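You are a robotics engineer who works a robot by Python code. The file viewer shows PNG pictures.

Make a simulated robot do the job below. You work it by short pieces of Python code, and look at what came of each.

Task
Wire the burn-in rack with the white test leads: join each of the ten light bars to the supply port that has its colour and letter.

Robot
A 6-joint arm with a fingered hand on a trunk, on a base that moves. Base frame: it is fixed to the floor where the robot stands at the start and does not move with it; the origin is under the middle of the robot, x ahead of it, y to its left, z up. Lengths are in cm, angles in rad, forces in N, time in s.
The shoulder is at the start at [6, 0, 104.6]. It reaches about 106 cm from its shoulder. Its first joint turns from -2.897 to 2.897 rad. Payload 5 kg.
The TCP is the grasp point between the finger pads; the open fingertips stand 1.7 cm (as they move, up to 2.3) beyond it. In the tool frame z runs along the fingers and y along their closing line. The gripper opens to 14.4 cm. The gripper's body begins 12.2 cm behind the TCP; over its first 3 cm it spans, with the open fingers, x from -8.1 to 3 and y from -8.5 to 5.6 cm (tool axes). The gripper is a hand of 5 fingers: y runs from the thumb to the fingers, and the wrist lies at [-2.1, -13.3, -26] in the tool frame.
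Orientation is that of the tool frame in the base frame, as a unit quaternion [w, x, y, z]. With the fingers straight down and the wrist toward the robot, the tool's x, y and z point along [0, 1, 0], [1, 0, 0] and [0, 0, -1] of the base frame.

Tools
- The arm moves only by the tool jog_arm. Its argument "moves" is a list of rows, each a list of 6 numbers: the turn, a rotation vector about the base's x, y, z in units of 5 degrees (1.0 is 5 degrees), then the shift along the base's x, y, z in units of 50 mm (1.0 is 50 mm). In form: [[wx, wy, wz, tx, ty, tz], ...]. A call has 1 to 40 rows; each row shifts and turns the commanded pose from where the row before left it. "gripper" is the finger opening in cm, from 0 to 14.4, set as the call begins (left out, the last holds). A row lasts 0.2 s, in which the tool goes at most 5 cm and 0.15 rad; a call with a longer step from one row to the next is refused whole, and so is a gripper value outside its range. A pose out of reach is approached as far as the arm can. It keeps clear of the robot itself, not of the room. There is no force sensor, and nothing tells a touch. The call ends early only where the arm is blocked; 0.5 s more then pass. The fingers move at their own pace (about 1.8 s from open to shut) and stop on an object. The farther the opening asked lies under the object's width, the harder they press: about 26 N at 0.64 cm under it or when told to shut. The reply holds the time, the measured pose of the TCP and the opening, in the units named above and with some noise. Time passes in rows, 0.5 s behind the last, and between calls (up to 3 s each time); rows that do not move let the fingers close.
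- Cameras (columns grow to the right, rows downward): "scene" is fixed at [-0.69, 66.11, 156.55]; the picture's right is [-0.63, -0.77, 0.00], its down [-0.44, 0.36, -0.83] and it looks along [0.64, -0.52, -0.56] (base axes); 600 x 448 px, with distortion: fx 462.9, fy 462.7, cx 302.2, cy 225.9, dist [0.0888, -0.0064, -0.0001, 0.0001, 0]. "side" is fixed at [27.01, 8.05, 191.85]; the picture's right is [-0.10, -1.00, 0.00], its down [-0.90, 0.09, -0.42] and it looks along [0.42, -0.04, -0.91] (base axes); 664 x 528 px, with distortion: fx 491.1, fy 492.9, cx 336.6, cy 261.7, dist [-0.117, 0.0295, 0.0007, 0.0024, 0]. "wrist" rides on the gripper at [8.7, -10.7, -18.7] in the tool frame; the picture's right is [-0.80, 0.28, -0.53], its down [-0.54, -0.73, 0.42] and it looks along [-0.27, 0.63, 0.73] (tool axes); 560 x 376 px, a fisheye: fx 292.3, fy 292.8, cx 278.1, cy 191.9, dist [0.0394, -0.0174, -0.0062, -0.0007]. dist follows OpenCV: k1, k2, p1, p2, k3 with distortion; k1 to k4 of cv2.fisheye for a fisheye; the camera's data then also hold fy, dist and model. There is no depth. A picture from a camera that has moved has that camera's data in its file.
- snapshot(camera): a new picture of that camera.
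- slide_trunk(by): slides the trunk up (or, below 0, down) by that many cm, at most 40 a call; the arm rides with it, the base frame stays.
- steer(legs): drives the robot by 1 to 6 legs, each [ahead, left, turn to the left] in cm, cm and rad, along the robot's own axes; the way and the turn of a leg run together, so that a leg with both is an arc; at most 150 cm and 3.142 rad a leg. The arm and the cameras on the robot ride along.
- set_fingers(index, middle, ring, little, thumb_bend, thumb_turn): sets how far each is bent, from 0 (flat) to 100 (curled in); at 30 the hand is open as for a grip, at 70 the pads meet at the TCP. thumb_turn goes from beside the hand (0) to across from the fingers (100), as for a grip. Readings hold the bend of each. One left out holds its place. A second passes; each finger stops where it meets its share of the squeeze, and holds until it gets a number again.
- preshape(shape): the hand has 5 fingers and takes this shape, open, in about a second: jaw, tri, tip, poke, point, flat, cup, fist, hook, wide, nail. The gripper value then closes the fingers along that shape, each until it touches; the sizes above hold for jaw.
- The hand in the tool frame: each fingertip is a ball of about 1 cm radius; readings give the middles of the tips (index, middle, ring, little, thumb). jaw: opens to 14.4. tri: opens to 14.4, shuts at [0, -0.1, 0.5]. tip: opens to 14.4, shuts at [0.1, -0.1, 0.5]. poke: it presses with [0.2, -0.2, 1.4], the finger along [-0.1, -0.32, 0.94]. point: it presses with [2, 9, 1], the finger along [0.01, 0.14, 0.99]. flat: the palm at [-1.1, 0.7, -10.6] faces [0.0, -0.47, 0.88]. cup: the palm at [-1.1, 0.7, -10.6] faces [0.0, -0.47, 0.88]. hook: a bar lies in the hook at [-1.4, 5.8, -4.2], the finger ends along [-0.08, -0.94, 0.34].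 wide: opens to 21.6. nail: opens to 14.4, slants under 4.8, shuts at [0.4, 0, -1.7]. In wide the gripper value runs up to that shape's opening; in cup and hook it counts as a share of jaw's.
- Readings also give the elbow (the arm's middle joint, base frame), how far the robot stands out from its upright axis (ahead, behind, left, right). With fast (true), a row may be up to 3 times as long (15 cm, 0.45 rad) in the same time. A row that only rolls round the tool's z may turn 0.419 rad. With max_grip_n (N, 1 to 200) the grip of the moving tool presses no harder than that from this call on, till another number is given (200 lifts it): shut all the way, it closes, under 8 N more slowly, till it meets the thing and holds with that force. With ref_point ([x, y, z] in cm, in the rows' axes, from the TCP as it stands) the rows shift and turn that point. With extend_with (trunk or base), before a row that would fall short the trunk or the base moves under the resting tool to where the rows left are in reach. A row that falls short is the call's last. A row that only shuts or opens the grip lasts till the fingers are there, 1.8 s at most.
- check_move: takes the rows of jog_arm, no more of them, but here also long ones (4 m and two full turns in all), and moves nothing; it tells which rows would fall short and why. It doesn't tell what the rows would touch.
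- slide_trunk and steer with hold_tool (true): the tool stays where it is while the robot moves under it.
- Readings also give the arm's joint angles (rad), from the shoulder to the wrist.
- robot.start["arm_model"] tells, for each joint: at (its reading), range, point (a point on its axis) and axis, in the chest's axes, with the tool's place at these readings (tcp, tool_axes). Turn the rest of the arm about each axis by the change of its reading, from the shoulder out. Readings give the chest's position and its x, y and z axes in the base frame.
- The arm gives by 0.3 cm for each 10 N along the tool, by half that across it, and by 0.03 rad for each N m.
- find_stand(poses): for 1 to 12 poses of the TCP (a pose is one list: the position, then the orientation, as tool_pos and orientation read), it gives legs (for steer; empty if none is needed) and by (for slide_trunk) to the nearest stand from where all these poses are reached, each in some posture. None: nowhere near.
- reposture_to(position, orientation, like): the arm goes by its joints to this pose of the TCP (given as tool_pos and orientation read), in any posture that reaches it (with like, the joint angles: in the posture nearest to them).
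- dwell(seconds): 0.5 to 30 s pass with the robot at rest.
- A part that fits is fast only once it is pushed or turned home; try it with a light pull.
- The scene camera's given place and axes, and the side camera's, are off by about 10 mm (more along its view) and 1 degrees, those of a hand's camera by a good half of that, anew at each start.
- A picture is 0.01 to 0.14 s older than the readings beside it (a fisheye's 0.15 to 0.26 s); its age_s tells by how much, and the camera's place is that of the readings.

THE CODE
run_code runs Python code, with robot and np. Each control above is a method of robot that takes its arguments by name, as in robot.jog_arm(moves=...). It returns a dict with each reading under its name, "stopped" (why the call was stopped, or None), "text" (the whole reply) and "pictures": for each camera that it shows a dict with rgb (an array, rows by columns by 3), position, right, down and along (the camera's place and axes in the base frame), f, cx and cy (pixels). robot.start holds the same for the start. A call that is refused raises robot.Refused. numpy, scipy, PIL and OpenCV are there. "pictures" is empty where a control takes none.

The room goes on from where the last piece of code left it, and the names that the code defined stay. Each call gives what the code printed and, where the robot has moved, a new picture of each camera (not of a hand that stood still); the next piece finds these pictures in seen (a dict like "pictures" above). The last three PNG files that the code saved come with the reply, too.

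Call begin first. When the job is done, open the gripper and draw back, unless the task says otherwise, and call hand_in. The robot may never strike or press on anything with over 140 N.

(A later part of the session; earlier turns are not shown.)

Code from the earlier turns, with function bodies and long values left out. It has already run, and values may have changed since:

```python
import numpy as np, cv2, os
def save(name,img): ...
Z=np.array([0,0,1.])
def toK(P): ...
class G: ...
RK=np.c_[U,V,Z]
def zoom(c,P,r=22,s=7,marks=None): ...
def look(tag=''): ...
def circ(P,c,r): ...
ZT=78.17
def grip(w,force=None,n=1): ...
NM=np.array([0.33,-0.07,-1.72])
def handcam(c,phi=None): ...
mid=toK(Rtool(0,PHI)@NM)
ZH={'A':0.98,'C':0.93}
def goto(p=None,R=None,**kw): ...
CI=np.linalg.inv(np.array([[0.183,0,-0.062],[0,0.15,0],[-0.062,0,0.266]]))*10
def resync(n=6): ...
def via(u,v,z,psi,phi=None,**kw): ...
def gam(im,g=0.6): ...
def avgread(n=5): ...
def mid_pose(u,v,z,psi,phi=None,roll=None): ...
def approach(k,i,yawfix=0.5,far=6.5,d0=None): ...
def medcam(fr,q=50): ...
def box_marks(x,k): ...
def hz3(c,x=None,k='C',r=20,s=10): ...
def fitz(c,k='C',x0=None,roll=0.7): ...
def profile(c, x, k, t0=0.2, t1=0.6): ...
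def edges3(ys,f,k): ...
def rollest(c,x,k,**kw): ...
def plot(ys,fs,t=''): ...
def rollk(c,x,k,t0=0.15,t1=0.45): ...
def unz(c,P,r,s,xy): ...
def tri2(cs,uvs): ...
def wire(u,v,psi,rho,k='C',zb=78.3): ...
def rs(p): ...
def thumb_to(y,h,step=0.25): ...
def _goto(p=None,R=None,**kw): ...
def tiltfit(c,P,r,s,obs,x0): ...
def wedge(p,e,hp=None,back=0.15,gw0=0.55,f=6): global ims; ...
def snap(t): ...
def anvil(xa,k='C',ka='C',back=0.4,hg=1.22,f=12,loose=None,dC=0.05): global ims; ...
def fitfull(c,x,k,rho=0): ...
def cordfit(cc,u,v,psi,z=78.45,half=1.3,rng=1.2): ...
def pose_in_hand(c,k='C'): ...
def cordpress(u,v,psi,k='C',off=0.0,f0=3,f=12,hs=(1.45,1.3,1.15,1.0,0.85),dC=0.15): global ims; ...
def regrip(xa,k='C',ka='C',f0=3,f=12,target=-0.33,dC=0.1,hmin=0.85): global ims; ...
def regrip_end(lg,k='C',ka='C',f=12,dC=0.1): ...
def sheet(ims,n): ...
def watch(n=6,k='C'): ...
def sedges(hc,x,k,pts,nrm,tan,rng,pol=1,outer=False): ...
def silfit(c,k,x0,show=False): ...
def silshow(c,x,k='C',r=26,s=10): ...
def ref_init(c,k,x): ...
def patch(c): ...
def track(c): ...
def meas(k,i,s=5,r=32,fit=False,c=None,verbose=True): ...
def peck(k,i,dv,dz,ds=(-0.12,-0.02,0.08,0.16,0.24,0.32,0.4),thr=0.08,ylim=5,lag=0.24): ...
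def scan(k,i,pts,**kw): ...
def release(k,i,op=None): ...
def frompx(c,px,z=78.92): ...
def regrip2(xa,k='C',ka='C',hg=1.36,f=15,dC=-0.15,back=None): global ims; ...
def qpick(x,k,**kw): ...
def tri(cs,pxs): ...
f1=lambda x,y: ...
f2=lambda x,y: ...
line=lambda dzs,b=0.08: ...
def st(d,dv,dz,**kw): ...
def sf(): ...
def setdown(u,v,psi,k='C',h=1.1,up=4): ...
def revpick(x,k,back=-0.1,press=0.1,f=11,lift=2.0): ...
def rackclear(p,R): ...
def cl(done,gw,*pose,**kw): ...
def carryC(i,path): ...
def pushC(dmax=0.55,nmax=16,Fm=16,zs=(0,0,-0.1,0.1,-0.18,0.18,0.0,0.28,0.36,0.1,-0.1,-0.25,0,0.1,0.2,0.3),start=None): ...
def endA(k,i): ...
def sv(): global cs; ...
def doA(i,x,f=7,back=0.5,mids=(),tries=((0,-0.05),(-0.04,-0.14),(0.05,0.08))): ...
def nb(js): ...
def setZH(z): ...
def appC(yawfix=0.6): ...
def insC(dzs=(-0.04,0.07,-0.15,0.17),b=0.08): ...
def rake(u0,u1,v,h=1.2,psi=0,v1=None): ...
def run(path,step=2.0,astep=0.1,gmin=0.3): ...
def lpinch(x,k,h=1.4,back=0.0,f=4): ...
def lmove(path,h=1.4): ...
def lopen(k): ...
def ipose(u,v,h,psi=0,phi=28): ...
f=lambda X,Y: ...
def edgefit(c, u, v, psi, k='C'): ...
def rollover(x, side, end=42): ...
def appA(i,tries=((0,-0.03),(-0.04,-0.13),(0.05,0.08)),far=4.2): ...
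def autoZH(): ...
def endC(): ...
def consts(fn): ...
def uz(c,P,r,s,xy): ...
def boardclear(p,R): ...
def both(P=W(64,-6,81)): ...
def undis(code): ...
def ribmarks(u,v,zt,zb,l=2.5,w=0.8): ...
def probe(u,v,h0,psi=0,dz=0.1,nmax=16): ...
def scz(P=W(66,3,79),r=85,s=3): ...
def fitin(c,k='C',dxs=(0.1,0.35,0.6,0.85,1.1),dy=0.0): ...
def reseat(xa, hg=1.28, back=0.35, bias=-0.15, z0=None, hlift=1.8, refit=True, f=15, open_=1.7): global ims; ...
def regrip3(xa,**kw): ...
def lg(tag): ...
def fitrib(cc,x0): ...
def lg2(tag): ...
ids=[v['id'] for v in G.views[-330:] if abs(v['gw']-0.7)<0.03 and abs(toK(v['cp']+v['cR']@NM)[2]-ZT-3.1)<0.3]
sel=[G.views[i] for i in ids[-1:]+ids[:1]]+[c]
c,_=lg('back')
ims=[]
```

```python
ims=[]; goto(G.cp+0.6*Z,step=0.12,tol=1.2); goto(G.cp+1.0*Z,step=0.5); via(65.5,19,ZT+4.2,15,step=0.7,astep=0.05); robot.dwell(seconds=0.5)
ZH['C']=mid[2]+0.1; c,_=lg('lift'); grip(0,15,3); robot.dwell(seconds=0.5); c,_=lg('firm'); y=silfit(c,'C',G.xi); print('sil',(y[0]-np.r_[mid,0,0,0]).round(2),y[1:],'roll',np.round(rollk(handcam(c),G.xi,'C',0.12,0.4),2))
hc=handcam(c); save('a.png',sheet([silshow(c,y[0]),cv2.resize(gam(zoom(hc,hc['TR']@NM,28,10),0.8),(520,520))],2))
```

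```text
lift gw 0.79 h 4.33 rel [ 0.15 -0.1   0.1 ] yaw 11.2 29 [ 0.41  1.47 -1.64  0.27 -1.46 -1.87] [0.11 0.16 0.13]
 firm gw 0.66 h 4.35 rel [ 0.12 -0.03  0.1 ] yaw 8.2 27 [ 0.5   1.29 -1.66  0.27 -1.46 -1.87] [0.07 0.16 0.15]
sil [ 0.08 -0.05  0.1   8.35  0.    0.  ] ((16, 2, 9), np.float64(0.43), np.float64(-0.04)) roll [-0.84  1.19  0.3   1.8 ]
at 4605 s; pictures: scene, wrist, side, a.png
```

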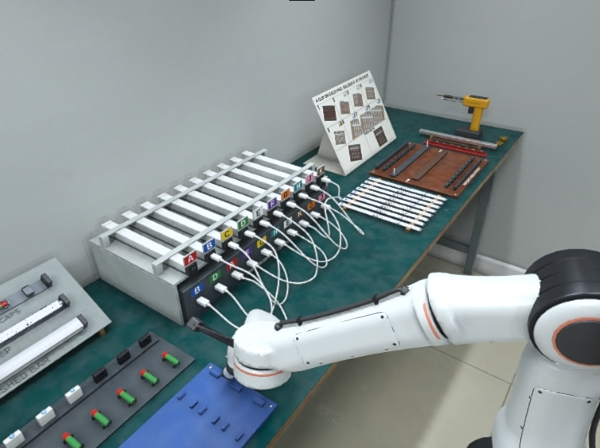

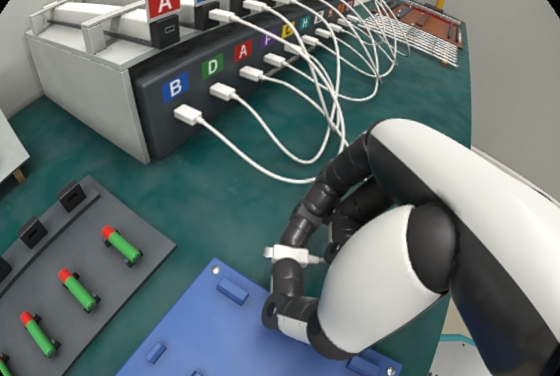

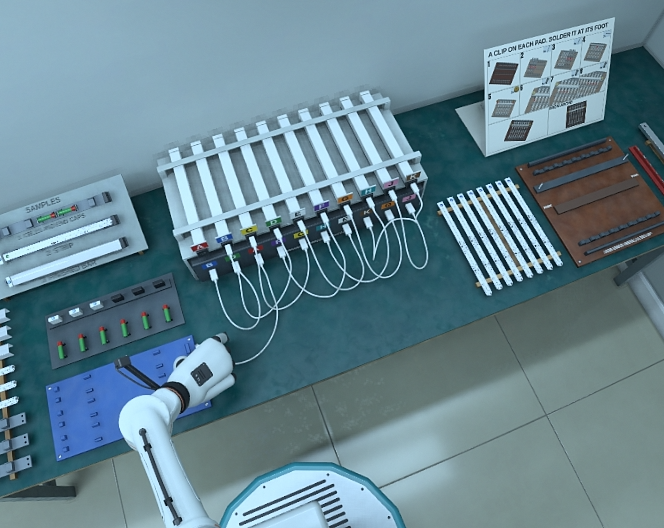

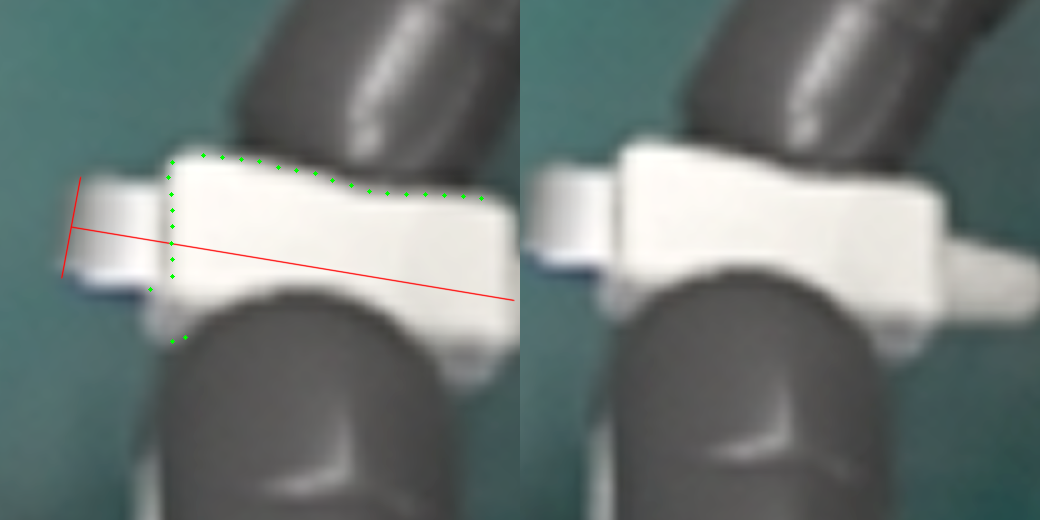

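```python
ims=[]
ok=run([(62,19.5,ZT+4.2,0),(62.5,23.5,ZT+4.0,-8),(66,23.2,ZT+3.6,0),(68.35,22.62,ZT+3.2,8)],step=0.7,astep=0.06); robot.dwell(seconds=0.5); c,_=lg('above')
e=toK(G.p-G.cp); m=np.array([68.4,22.66])-0.7*e[:2]
via(*m,ZT+2.4,8,step=0.2,tol=1.2); via(*m,ZT+2.1,8,step=0.1,tol=1.2); lg2('touch')
grip(1.6,12,3); lg2('open')
save('a.png',sheet(ims,4))
```

```text
0.68 0.68 0.68 0.68  above gw 0.68 h 3.24 rel [ 0.13 -0.08  0.1 ] yaw 4.9 19 [ 0.5   1.29 -1.66  0.32 -1.44 -1.92] [0.16 0.04 0.03]
touch gw 0.63 h 2.23 [ 0.57  1.31 -1.55  0.26 -1.46 -1.78] [-0.07  0.11  0.12] plug [68.35 22.56 14.76] 35
open gw 1.6 h 2.25 [ 0.38  1.92 -1.55  0.29 -1.91 -1.71] [-0.07  0.11  0.15] plug [68.31 22.61 33.63] 44
at 4616 s; pictures: scene, wrist, side, a.png
```

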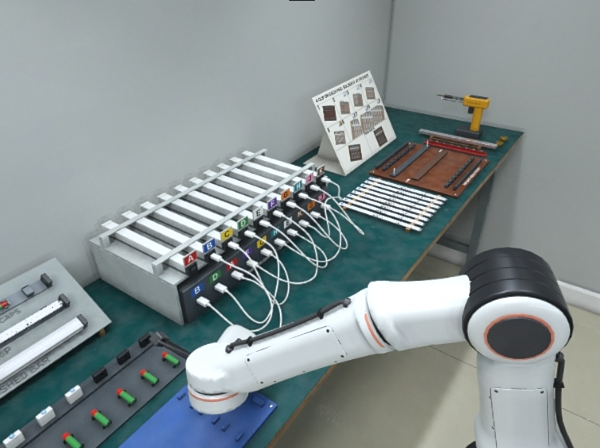

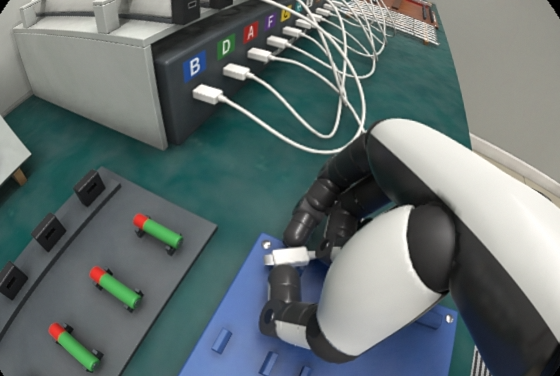

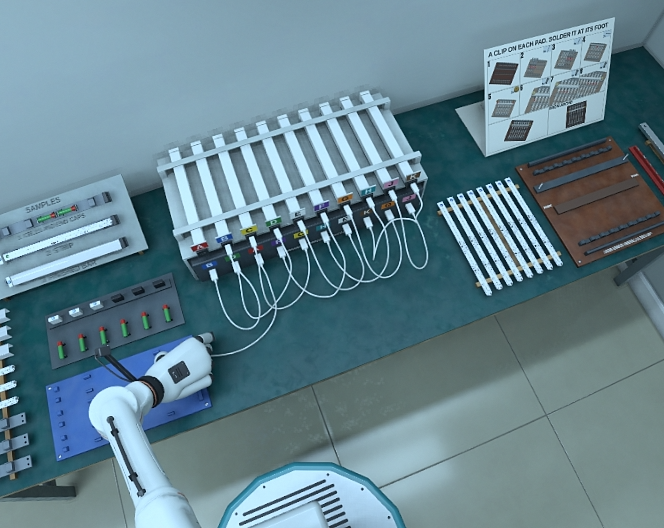

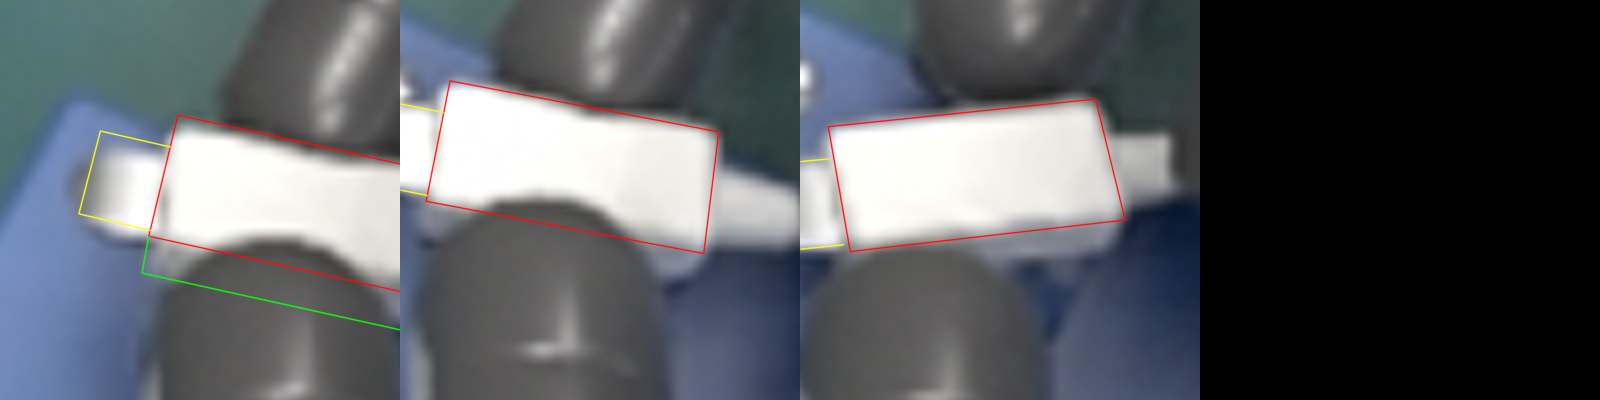

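```python
ims=[]
goto(*mid_pose(67.9,22.5,ZT+2.1,17),step=0.1,astep=0.04,tol=1.2,check=False); goto(G.cp-0.12*Z,step=0.1,tol=1.2,check=False); lg2('down')
grip(0,4,5); lg2('shut'); grip(0,6,2)
goto(G.cp+0.6*Z,step=0.12,tol=1.2); goto(G.cp+1.0*Z,step=0.5); via(65.5,19,ZT+4.2,15,step=0.7,astep=0.05); robot.dwell(seconds=0.5)
c,_=lg('lift'); grip(0,15,3); robot.dwell(seconds=0.5); c,_=lg('firm'); y=silfit(c,'C',G.xi); print('sil',(y[0]-np.r_[mid,0,0,0]).round(2),y[1:],'roll',np.round(rollk(handcam(c),G.xi,'C',0.12,0.4),2))
save('a.png',sheet(ims,4))
hc=handcam(c); save('b.png',sheet([silshow(c,y[0]),cv2.resize(gam(zoom(hc,hc['TR']@NM,28,10),0.8),(520,520))],2))
```

```text
down gw 1.65 h 2.05 [ 0.38  1.92 -1.55  0.29 -1.91 -1.71] [0.23 0.   0.07] plug [68.59 22.48 32.8 ] 46
shut gw 0.95 h 2.01 [ 0.38  1.54 -1.65  0.31 -1.54 -1.88] [ 0.21 -0.03  0.03] plug [68.46 22.51 30.21] 38
 lift gw 0.93 h 4.45 rel [ 0.37 -0.    0.1 ] yaw 13.9 31 [ 0.38  1.54 -1.65  0.31 -1.54 -1.88] [0.11 0.13 0.25]
 firm gw 0.97 h 4.42 rel [ 0.39 -0.07  0.1 ] yaw 9.8 34 [ 0.54  1.43 -1.74  0.41 -1.64 -1.82] [0.15 0.15 0.22]
sil [ 0.36 -0.03  0.1   8.27  0.    0.  ] ((16, 4, 9), np.float64(0.1), np.float64(0.01)) roll [1.09 1.23 0.34 1.42]
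at 4626 s; pictures: scene, wrist, side, a.png, b.png
```

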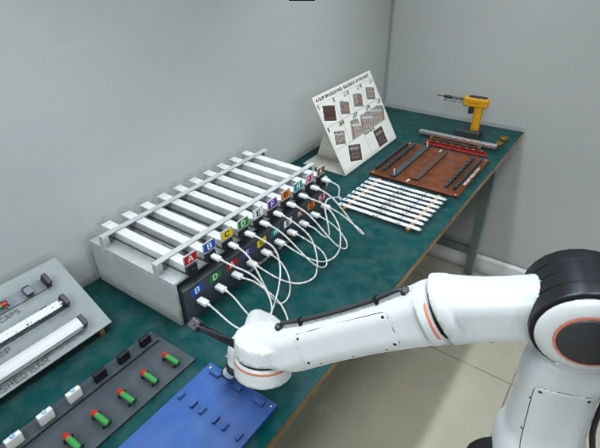

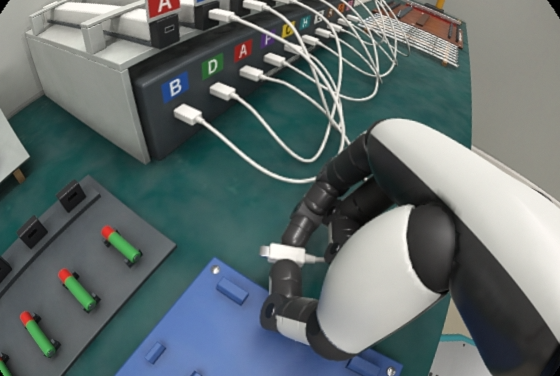

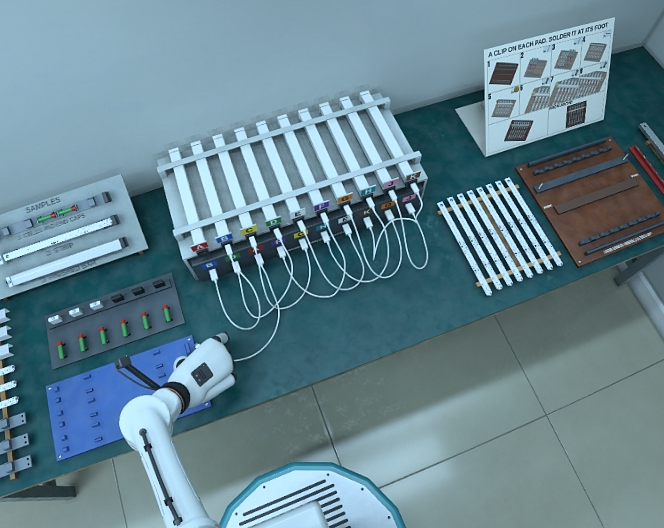

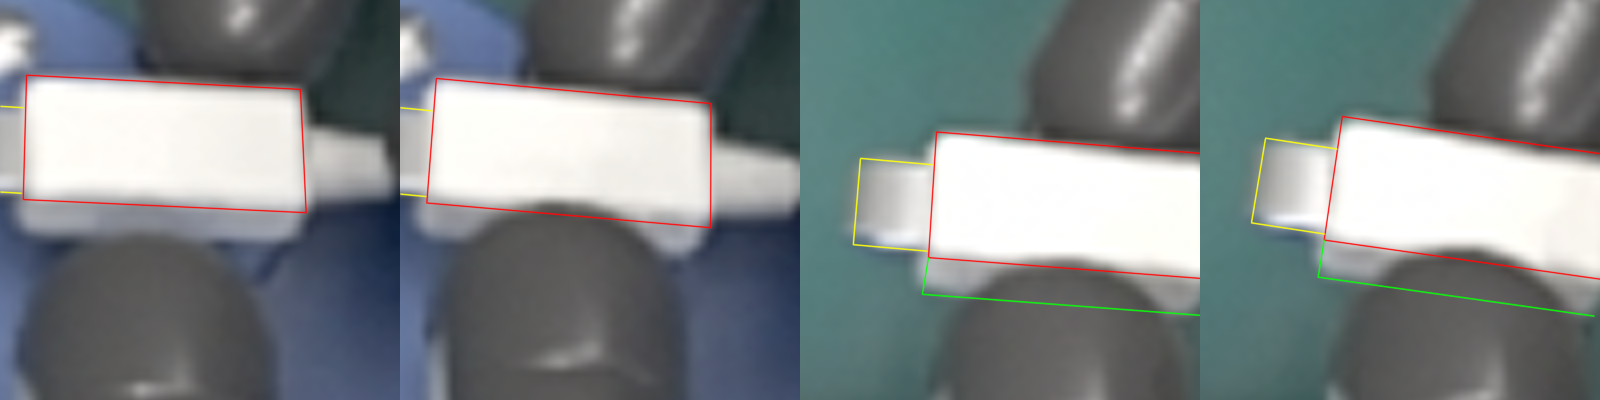

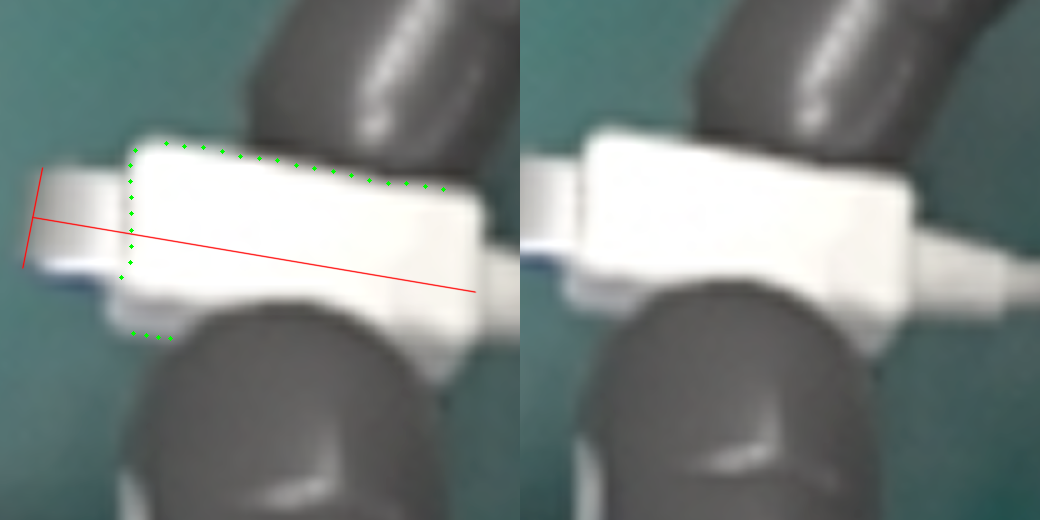

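```python
resync(3); G.xi=np.r_[y[0][:4],0,0]
ims=carryC(0,[(65.5,16.5,87,12),(68,13,94,6),(77.3,11.5,95.5,-4),(77.5,11.5,92.3,-4)]); save('a.png',sheet(ims,4)); print(G.last['fingertips'][0],G.last['fingertips'][4])
```

```text
resync [0.16 0.15 0.22] [-0.23  0.07  0.21] sd [0.005 0.    0.   ]
  held gw 0.97 rel [ 0.4  -0.09] yaw 10.1 32
  held gw 0.97 rel [ 0.43 -0.12] yaw 10.2 34
  held gw 0.80 rel [ 0.43 -0.14] yaw 9.2 28
  held gw 0.80 rel [ 0.42 -0.15] yaw 8.4 28
[0.53, 1.39, -1.52] [0.37, -1.52, -1.81]
at 4635 s; pictures: scene, wrist, side, a.png
```

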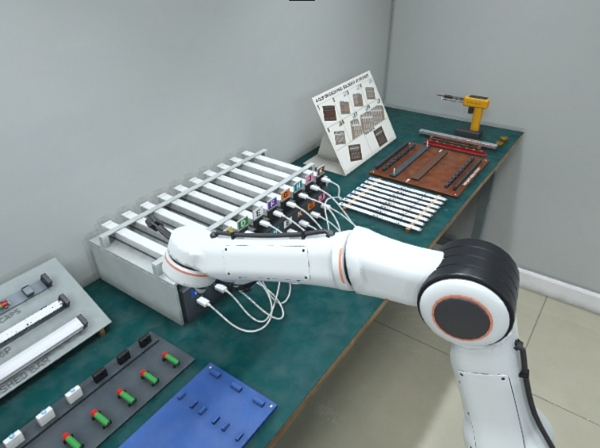

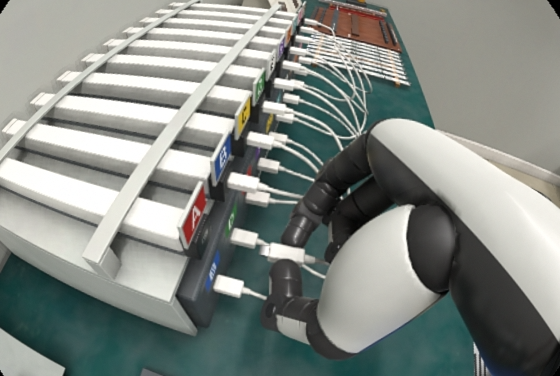

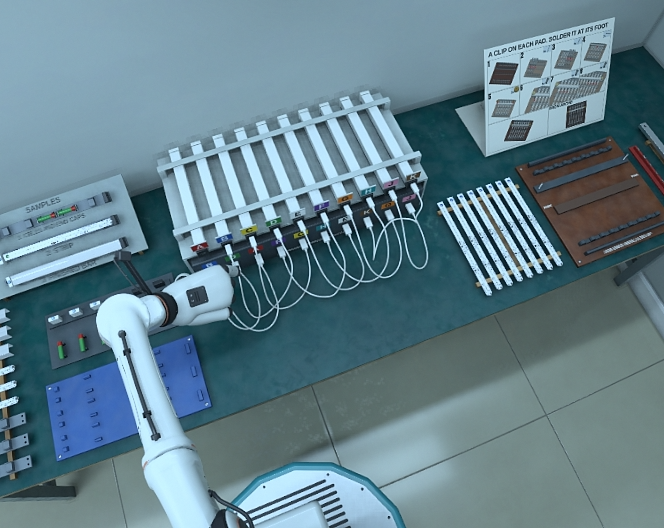

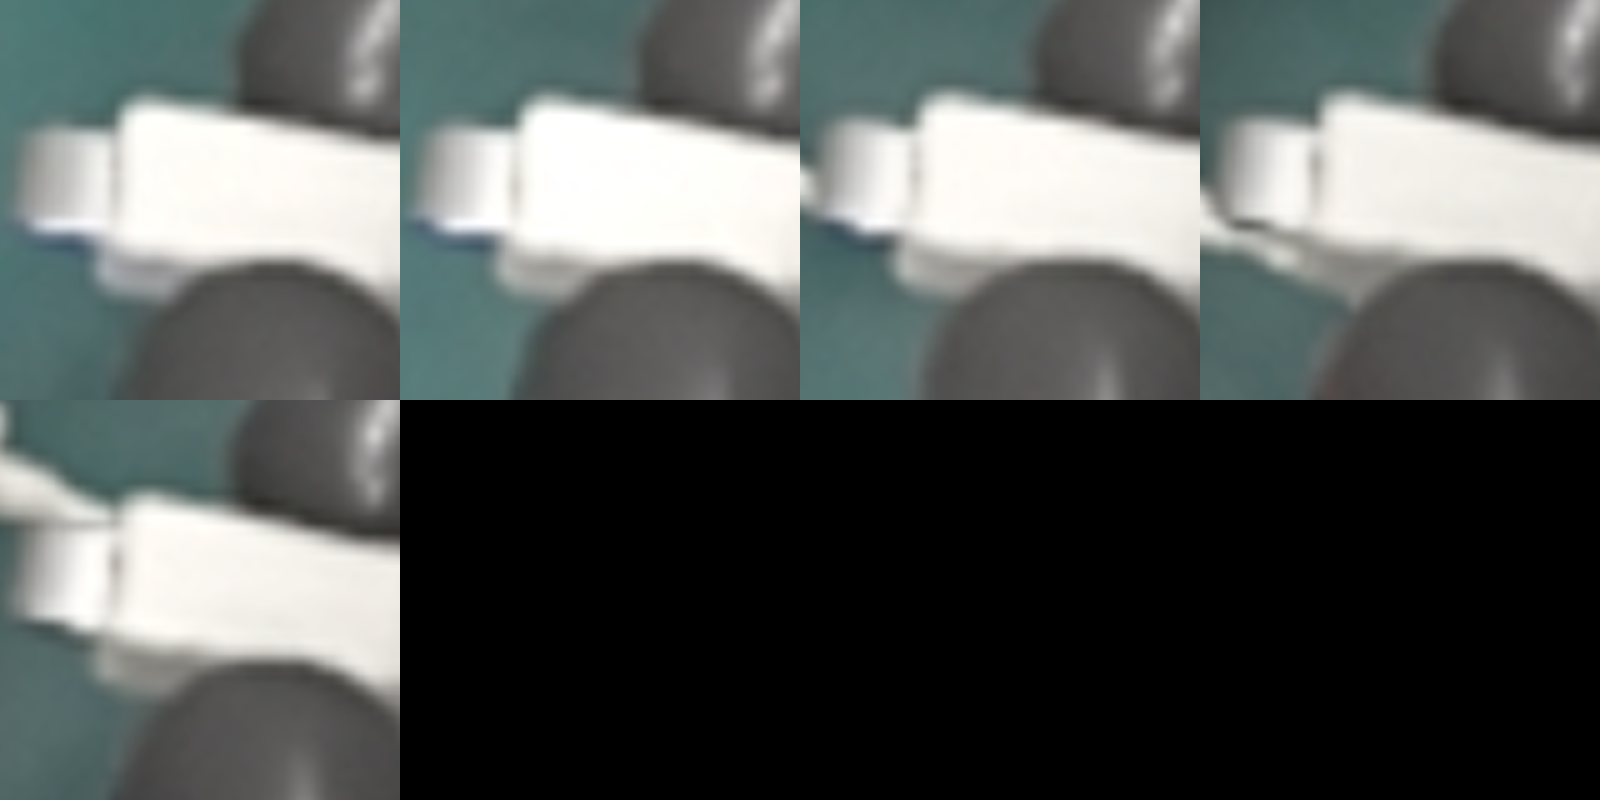

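```python
import inspect
autoZH(); appC(0.8)
```

```text
fingers rel -0.00 sil -0.02 yaw 6.0 ZH 0.10 -> 0.19
inhand [ 0.41 -0.11  0.19  7.8  -0.02  0.27] 28 0.69 gw 0.81
vo 153 off [-0.08  0.07 -0.13] [ 0.02 -0.   -0.08]
 cmd [-0.5 -0.   0. ] give [-0.04  0.07 -0.03] 153 | gw 0.81 [ 0.3  -0.13  7.39] 0.14 | tip [-0.72  0.1  -0.16]
((16, 4, 9), np.float64(0.17), np.float64(-0.05)) [0.31 0.01 0.19 6.61 0.   0.  ] [0.41, 1.36, -1.56] [0.37, -1.52, -1.81]
 cmd [-0.7   0.06 -0.15] give [-0.03  0.05 -0.05] 153 | gw 0.81 [0.41 0.01 6.62] 0.09 | tip [-0.59  0.19 -0.19]
at 4644 s; pictures: scene, wrist, side, b.png
```

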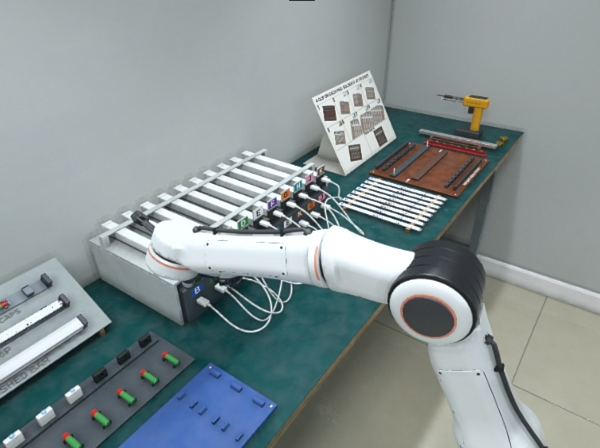

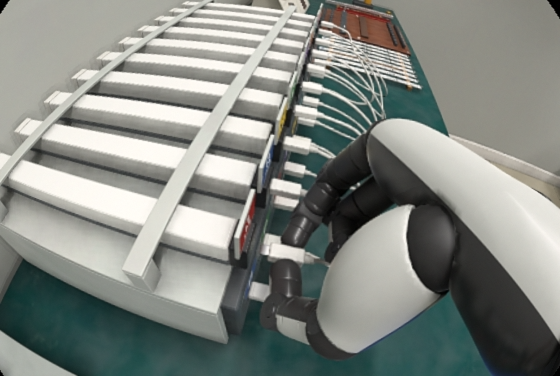

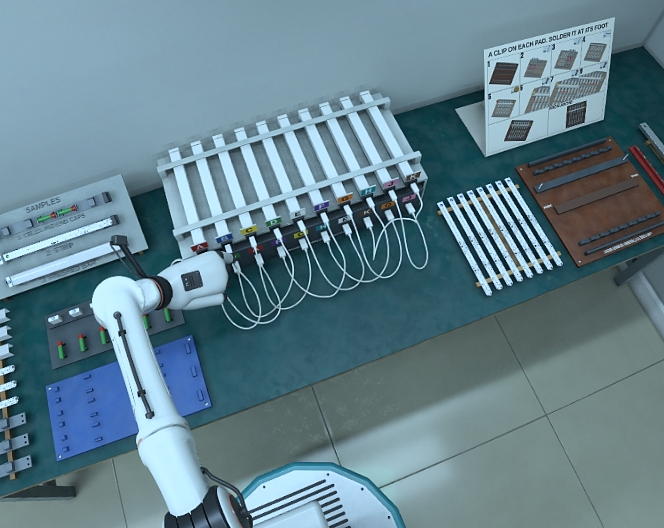

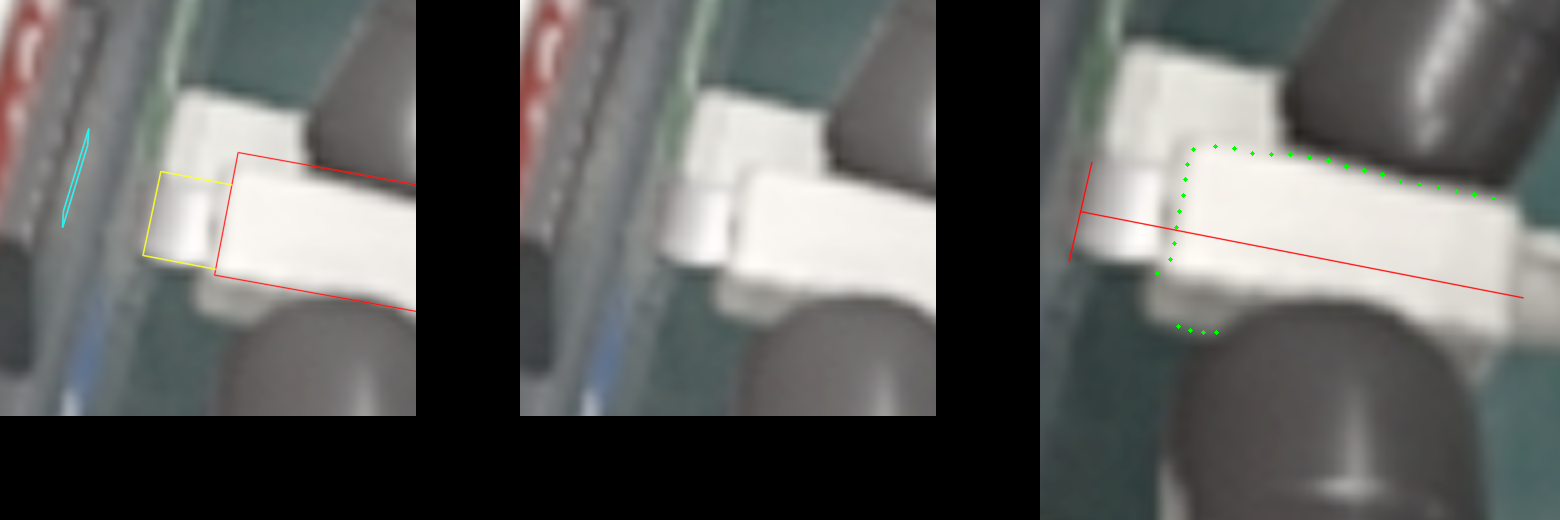

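```python
d=insC(b=0.0); print(d)
```

```text
peck -0.02 -0.04 hand [0.36 0.04 9.28] -0.12:(-0.12 -0.08 -0.04 y-1.1 g-0.01) -0.02:(-0.07 -0.10 -0.03 y-1.2 g-0.07) 0.08:(0.05 0.01 -0.11 y-1.2 g-0.02) 0.16:(0.03 -0.02 -0.06 y-0.2 g-0.09) 0.24:(0.04 0.03 -0.05 y-0.2 g-0.16) 0.32:(0.08 0.01 -0.09 y0.2 g-0.19)
peck 0.04 0.07 hand [0.38 0.03 6.04] -0.12:(-0.19 0.20 0.14 y0.2 g-0.07) -0.02:(-0.07 0.15 0.08 y3.4 g-0.04) 0.08:(-0.06 0.12 -0.02 y5.9 g-0.05)
peck -0.08 -0.15 hand [0.38 0.03 6.04] -0.12:(-0.17 0.00 -0.13 y-0.0 g-0.03) -0.02:(-0.03 -0.02 -0.05 y2.8 g0.06) 0.08:(0.03 0.02 -0.05 y2.7 g0.03) 0.16:(0.07 0.10 -0.02 y3.8 g0.01) 0.24:(0.09 0.05 -0.02 y2.1 g-0.04) 0.32:(0.09 0.05 -0.02 y2.0 g-0.12)
True
(0.32 0.05 0.00) depth 0.09 tip(0.02 -0.07) yaw h7.4 w2.6 pos(0.25 -0.02) F [14. -4.  3.] 0.85
(0.36 0.09 0.00) depth 0.12 tip(-0.03 -0.05) yaw h7.5 w2.6 pos(0.25 -0.02) F [14.  2.  3.] 0.85
(0.40 0.07 -0.10) depth 0.15 tip(-0.02 -0.12) yaw h7.5 w2.6 pos(0.23 -0.03) F [13. -0.  1.] 0.85
(0.44 0.07 -0.10) depth 0.13 tip(-0.01 -0.13) yaw h7.4 w2.5 pos(0.23 -0.03) F [17. -1.  2.] 0.86
(0.44 0.08 -0.10) depth 0.13 tip(0.00 -0.11) yaw h7.3 w2.5 pos(0.23 -0.03) F [17. -2.  2.] 0.86
(0.44 0.09 -0.20) depth 0.14 tip(0.02 -0.08) yaw h6.6 w1.8 pos(0.23 -0.04) F [14. -5. -4.] 0.85
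(0.48 0.12 0.00) depth 0.17 tip(-0.03 -0.13) yaw h6.8 w1.9 pos(0.24 -0.05) F [19.  1.  7.] 0.85
(0.48 0.11 -0.28) depth 0.19 tip(0.00 -0.19) yaw h5.9 w1.0 pos(0.24 -0.03) F [14. -3. -3.] 0.85
(0.52 0.12 0.08) depth 0.23 tip(0.06 0.01) yaw h6.1 w1.2 pos(0.23 -0.04) F [17. -6.  4.] 0.87
(0.52 0.12 0.08) depth 0.22 tip(0.07 0.03) yaw h6.9 w2.0 pos(0.23 -0.02) F [17. -4.  3.] 0.86
(0.52 0.12 0.08) depth 0.20 tip(0.13 0.05) yaw h7.8 w2.9 pos(0.23 -0.02) F [17. -6.  3.] 0.86
(0.52 0.12 -0.02) depth 0.22 tip(0.08 -0.01) yaw h8.1 w3.1 pos(0.22 -0.03) F [16. -2.  1.] 0.86
(0.56 0.12 0.18) depth 0.26 tip(0.03 0.03) yaw h7.5 w1.6 pos(0.23 -0.01) F [19. -1.  7.] 0.86
(0.56 0.12 -0.10) depth 0.26 tip(0.08 0.00) yaw h8.8 w3.1 pos(0.23 -0.05) F [14. -4. -3.] 0.91
(0.60 0.12 0.26) depth 0.30 tip(0.06 0.05) yaw h8.7 w2.4 pos(0.23 -0.04) F [18. -2.  9.] 0.84
(0.60 0.12 0.26) depth 0.27 tip(0.11 0.09) yaw h8.7 w2.4 pos(0.23 -0.04) F [20. -5.  8.] 0.84
pp [ 0.6   0.12  0.26 -2.45]
0.26574364199575484
at 4675 s; pictures: scene, wrist, side, a.png
```

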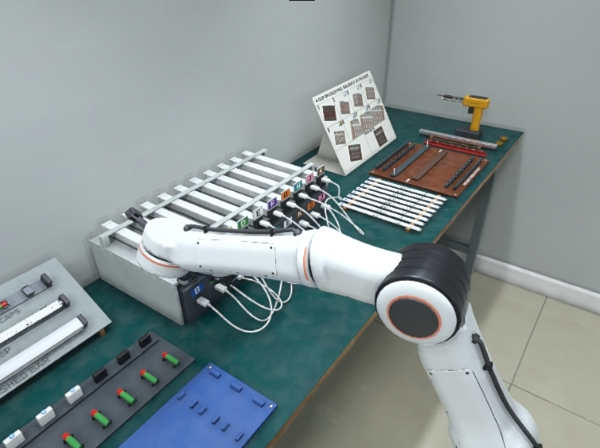

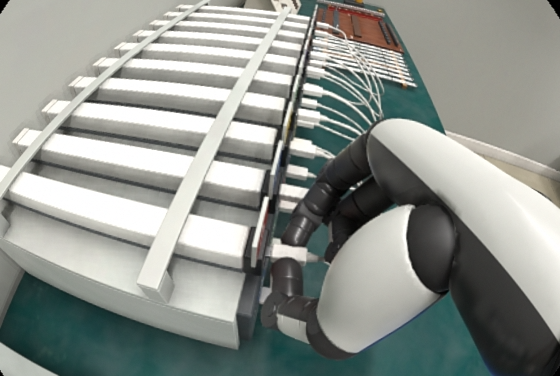

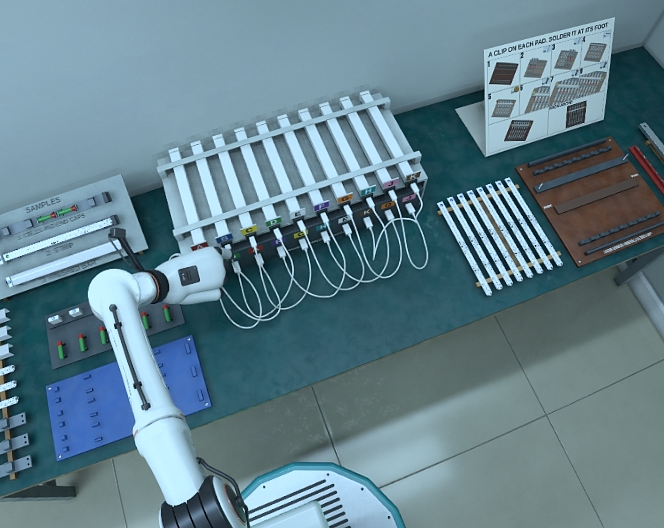

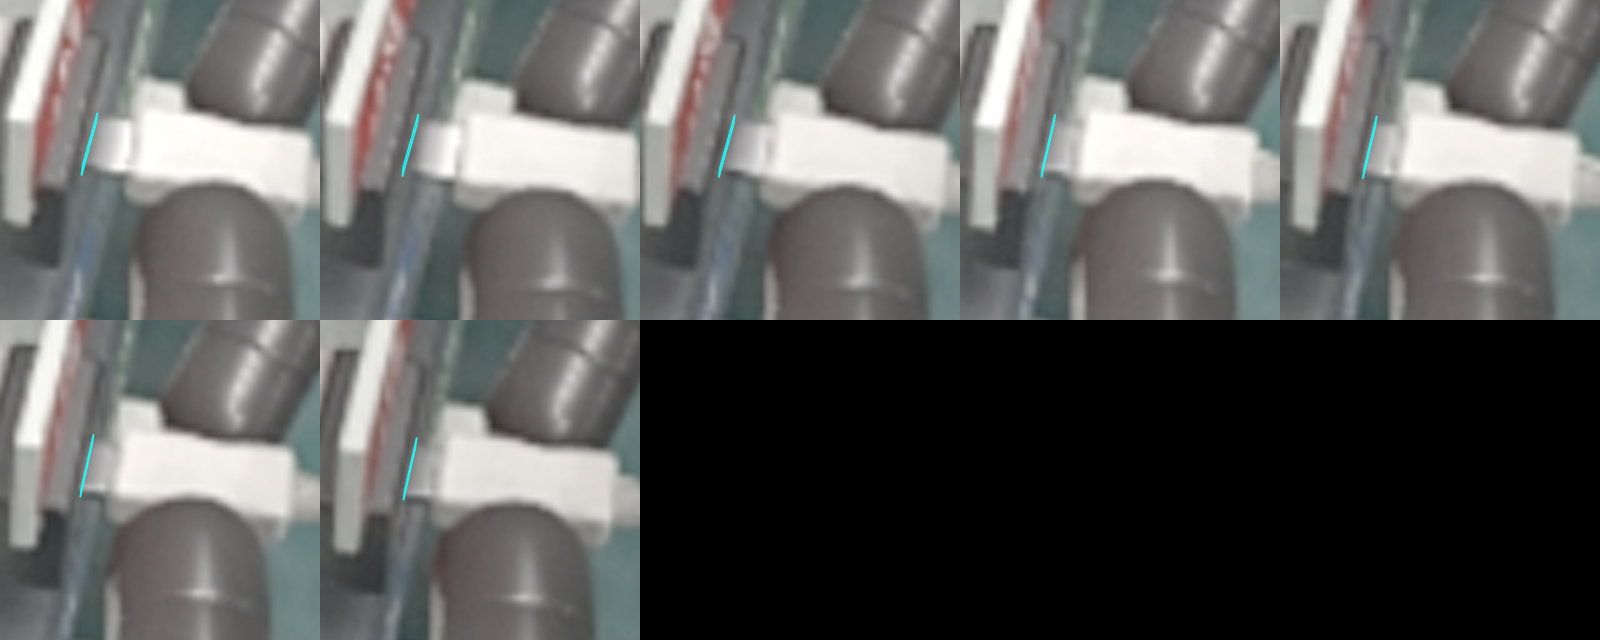

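```python
ims=[]
for a in [(0.58,0.08,0.05,-2.5,0),(0.6,0.08,0.0,-2.5,-2),(0.62,0.08,-0.05,-2.5,-4),(0.62,0.08,0.05,-2.5,-2),(0.62,0.08,0.05,-2.5,2)]:
    ims.append(st(*a[:3],yaw=a[3],roll=a[4],astep=0.015)); G.pp=a[:4]
print(rackclear(G.cp+RK@G.m['give'],G.cR))
save('a.png',sheet(ims,5))
```

```text
(0.58 0.08 0.05) depth 0.29 tip(0.06 0.03) yaw h9.1 w2.9 pos(0.22 -0.04) F [15. -3.  2.] 0.87
(0.60 0.08 0.00) depth 0.27 tip(0.01 0.06) yaw h8.7 w2.2 pos(0.23 -0.03) F [17. -2. -1.] 0.9
(0.62 0.08 -0.05) depth 0.23 tip(0.10 0.07) yaw h10.8 w4.5 pos(0.22 -0.06) F [19. -6. -2.] 0.9
(0.62 0.08 0.05) depth 0.26 tip(0.06 0.09) yaw h10.7 w4.1 pos(0.22 -0.06) F [18. -0.  0.] 0.89
(0.62 0.08 0.05) depth 0.32 tip(0.09 0.00) yaw h9.4 w2.9 pos(0.22 -0.04) F [16. -5.  2.] 0.88
0.56
at 4679 s; pictures: scene, wrist, side, a.png
```

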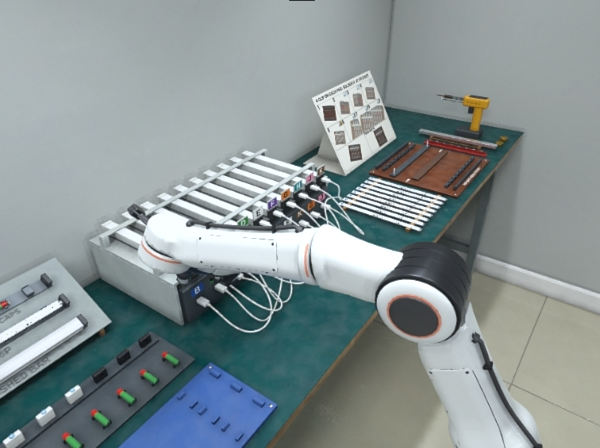

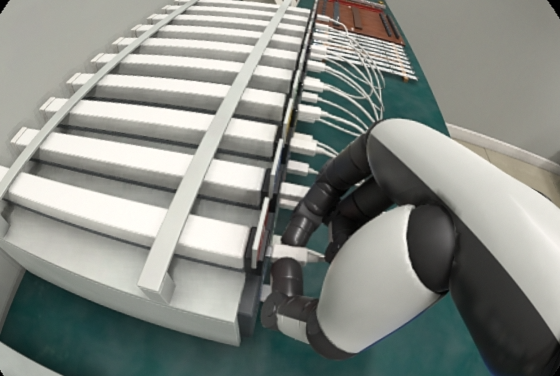

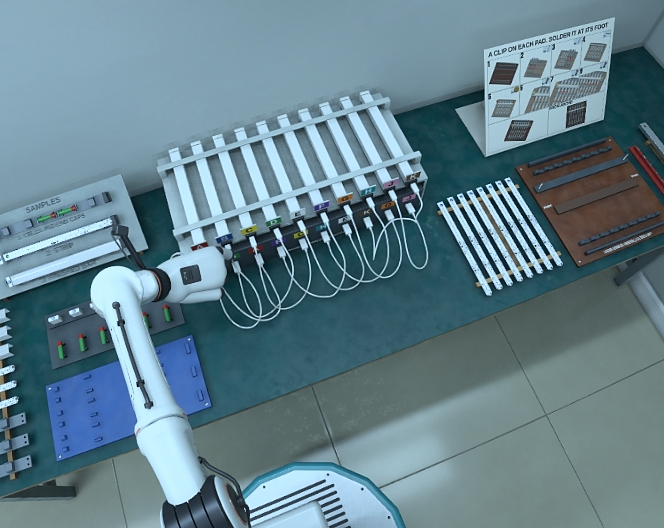

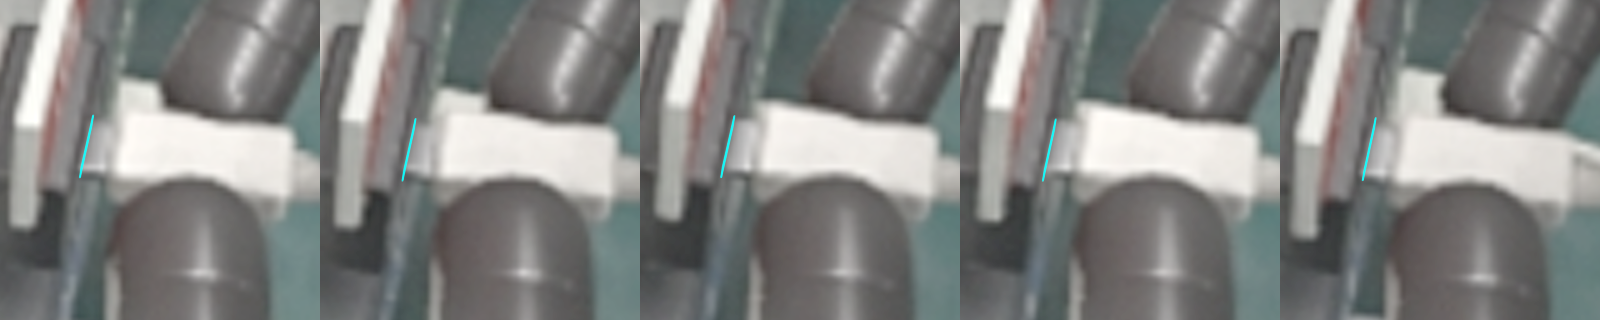

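```python
ims=[]
for a in [(0.62,0.08,0.05,-4,2),(0.64,0.07,0.0,-5,3),(0.66,0.07,0.0,-5,5),(0.68,0.07,0.08,-5,3)]:
    ims.append(st(*a[:3],yaw=a[3],roll=a[4],astep=0.015)); G.pp=a[:4]; print('   clear',rackclear(G.cp+RK@G.m['give'],G.cR))
save('a.png',sheet(ims,5))
```

```text
(0.62 0.08 0.05) depth 0.32 tip(0.06 0.02) yaw h8.7 w1.1 pos(0.22 -0.03) F [16. -5.  2.] 0.83
   clear 0.45
(0.64 0.07 0.00) depth 0.33 tip(0.06 0.04) yaw h8.6 w0.3 pos(0.21 -0.02) F [15. -4. -1.] 0.84
   clear 0.35
(0.66 0.07 0.00) depth 0.38 tip(0.02 -0.03) yaw h9.1 w0.0 pos(0.20 -0.02) F [13. -1.  1.] 0.83
   clear 0.29
(0.68 0.07 0.08) depth 0.32 tip(0.10 -0.03) yaw h11.6 w2.8 pos(0.18 -0.00) F [18. -2.  6.] 0.83
   clear 0.32
at 4682 s; pictures: scene, wrist, side, a.png
```

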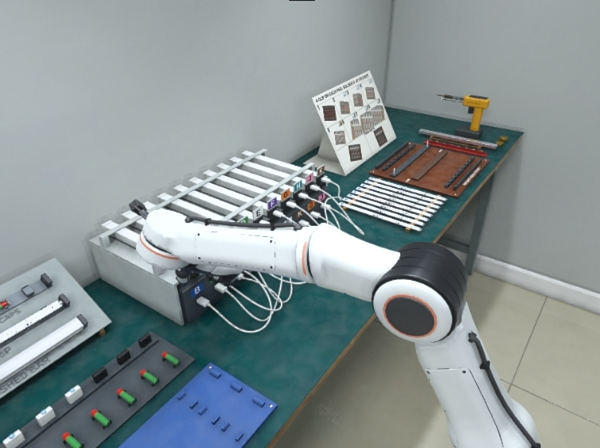

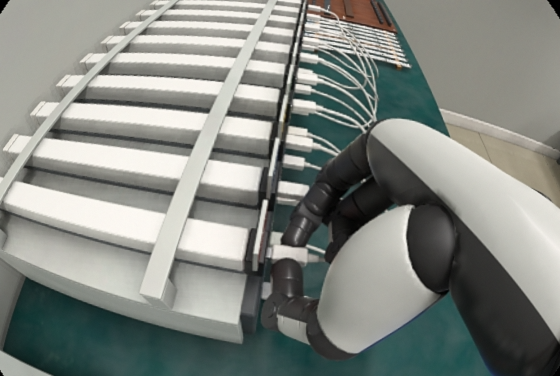

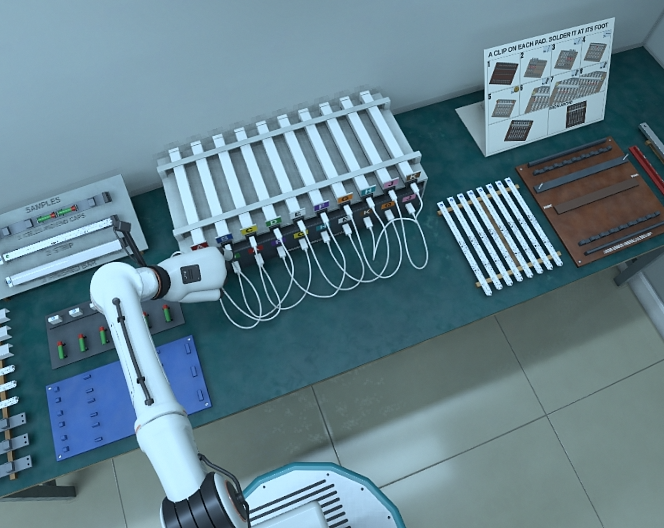

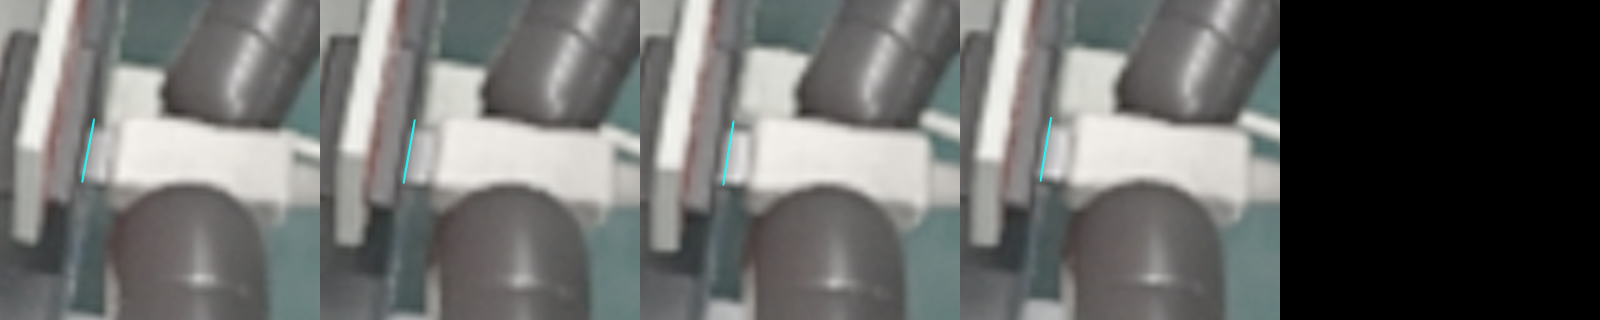

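```python
ims=[]
for a in [(0.68,0.07,-0.08,-4.5,5),(0.71,0.07,-0.15,-4.5,6.5),(0.74,0.07,-0.05,-4,6.5),(0.76,0.07,0.08,-4,6.5)]:
    ims.append(st(*a[:3],yaw=a[3],roll=a[4],astep=0.015)); G.pp=a[:4]; print('   clear',rackclear(G.cp+RK@G.m['give'],G.cR))
    if (-CI@G.m['give'])[0]>22: break
save('a.png',sheet(ims,5))
```

```text
(0.68 0.07 -0.08) depth 0.33 tip(0.17 -0.07) yaw h12.5 w3.8 pos(0.18 -0.02) F [15. -4.  0.] 0.86
   clear 0.35
(0.71 0.07 -0.15) depth 0.33 tip(0.11 -0.10) yaw h11.8 w3.0 pos(0.17 0.00) F [16. -1. -1.] 0.88
   clear 0.35
(0.74 0.07 -0.05) depth 0.34 tip(0.15 -0.15) yaw h12.0 w3.3 pos(0.16 -0.00) F [19. -4.  6.] 0.88
   clear 0.36
(0.76 0.07 0.08) depth 0.28 tip(0.20 -0.03) yaw h12.0 w3.7 pos(0.16 -0.01) F [24. -7.  7.] 0.87
   clear 0.43
at 4685 s; pictures: scene, wrist, side, a.png
```

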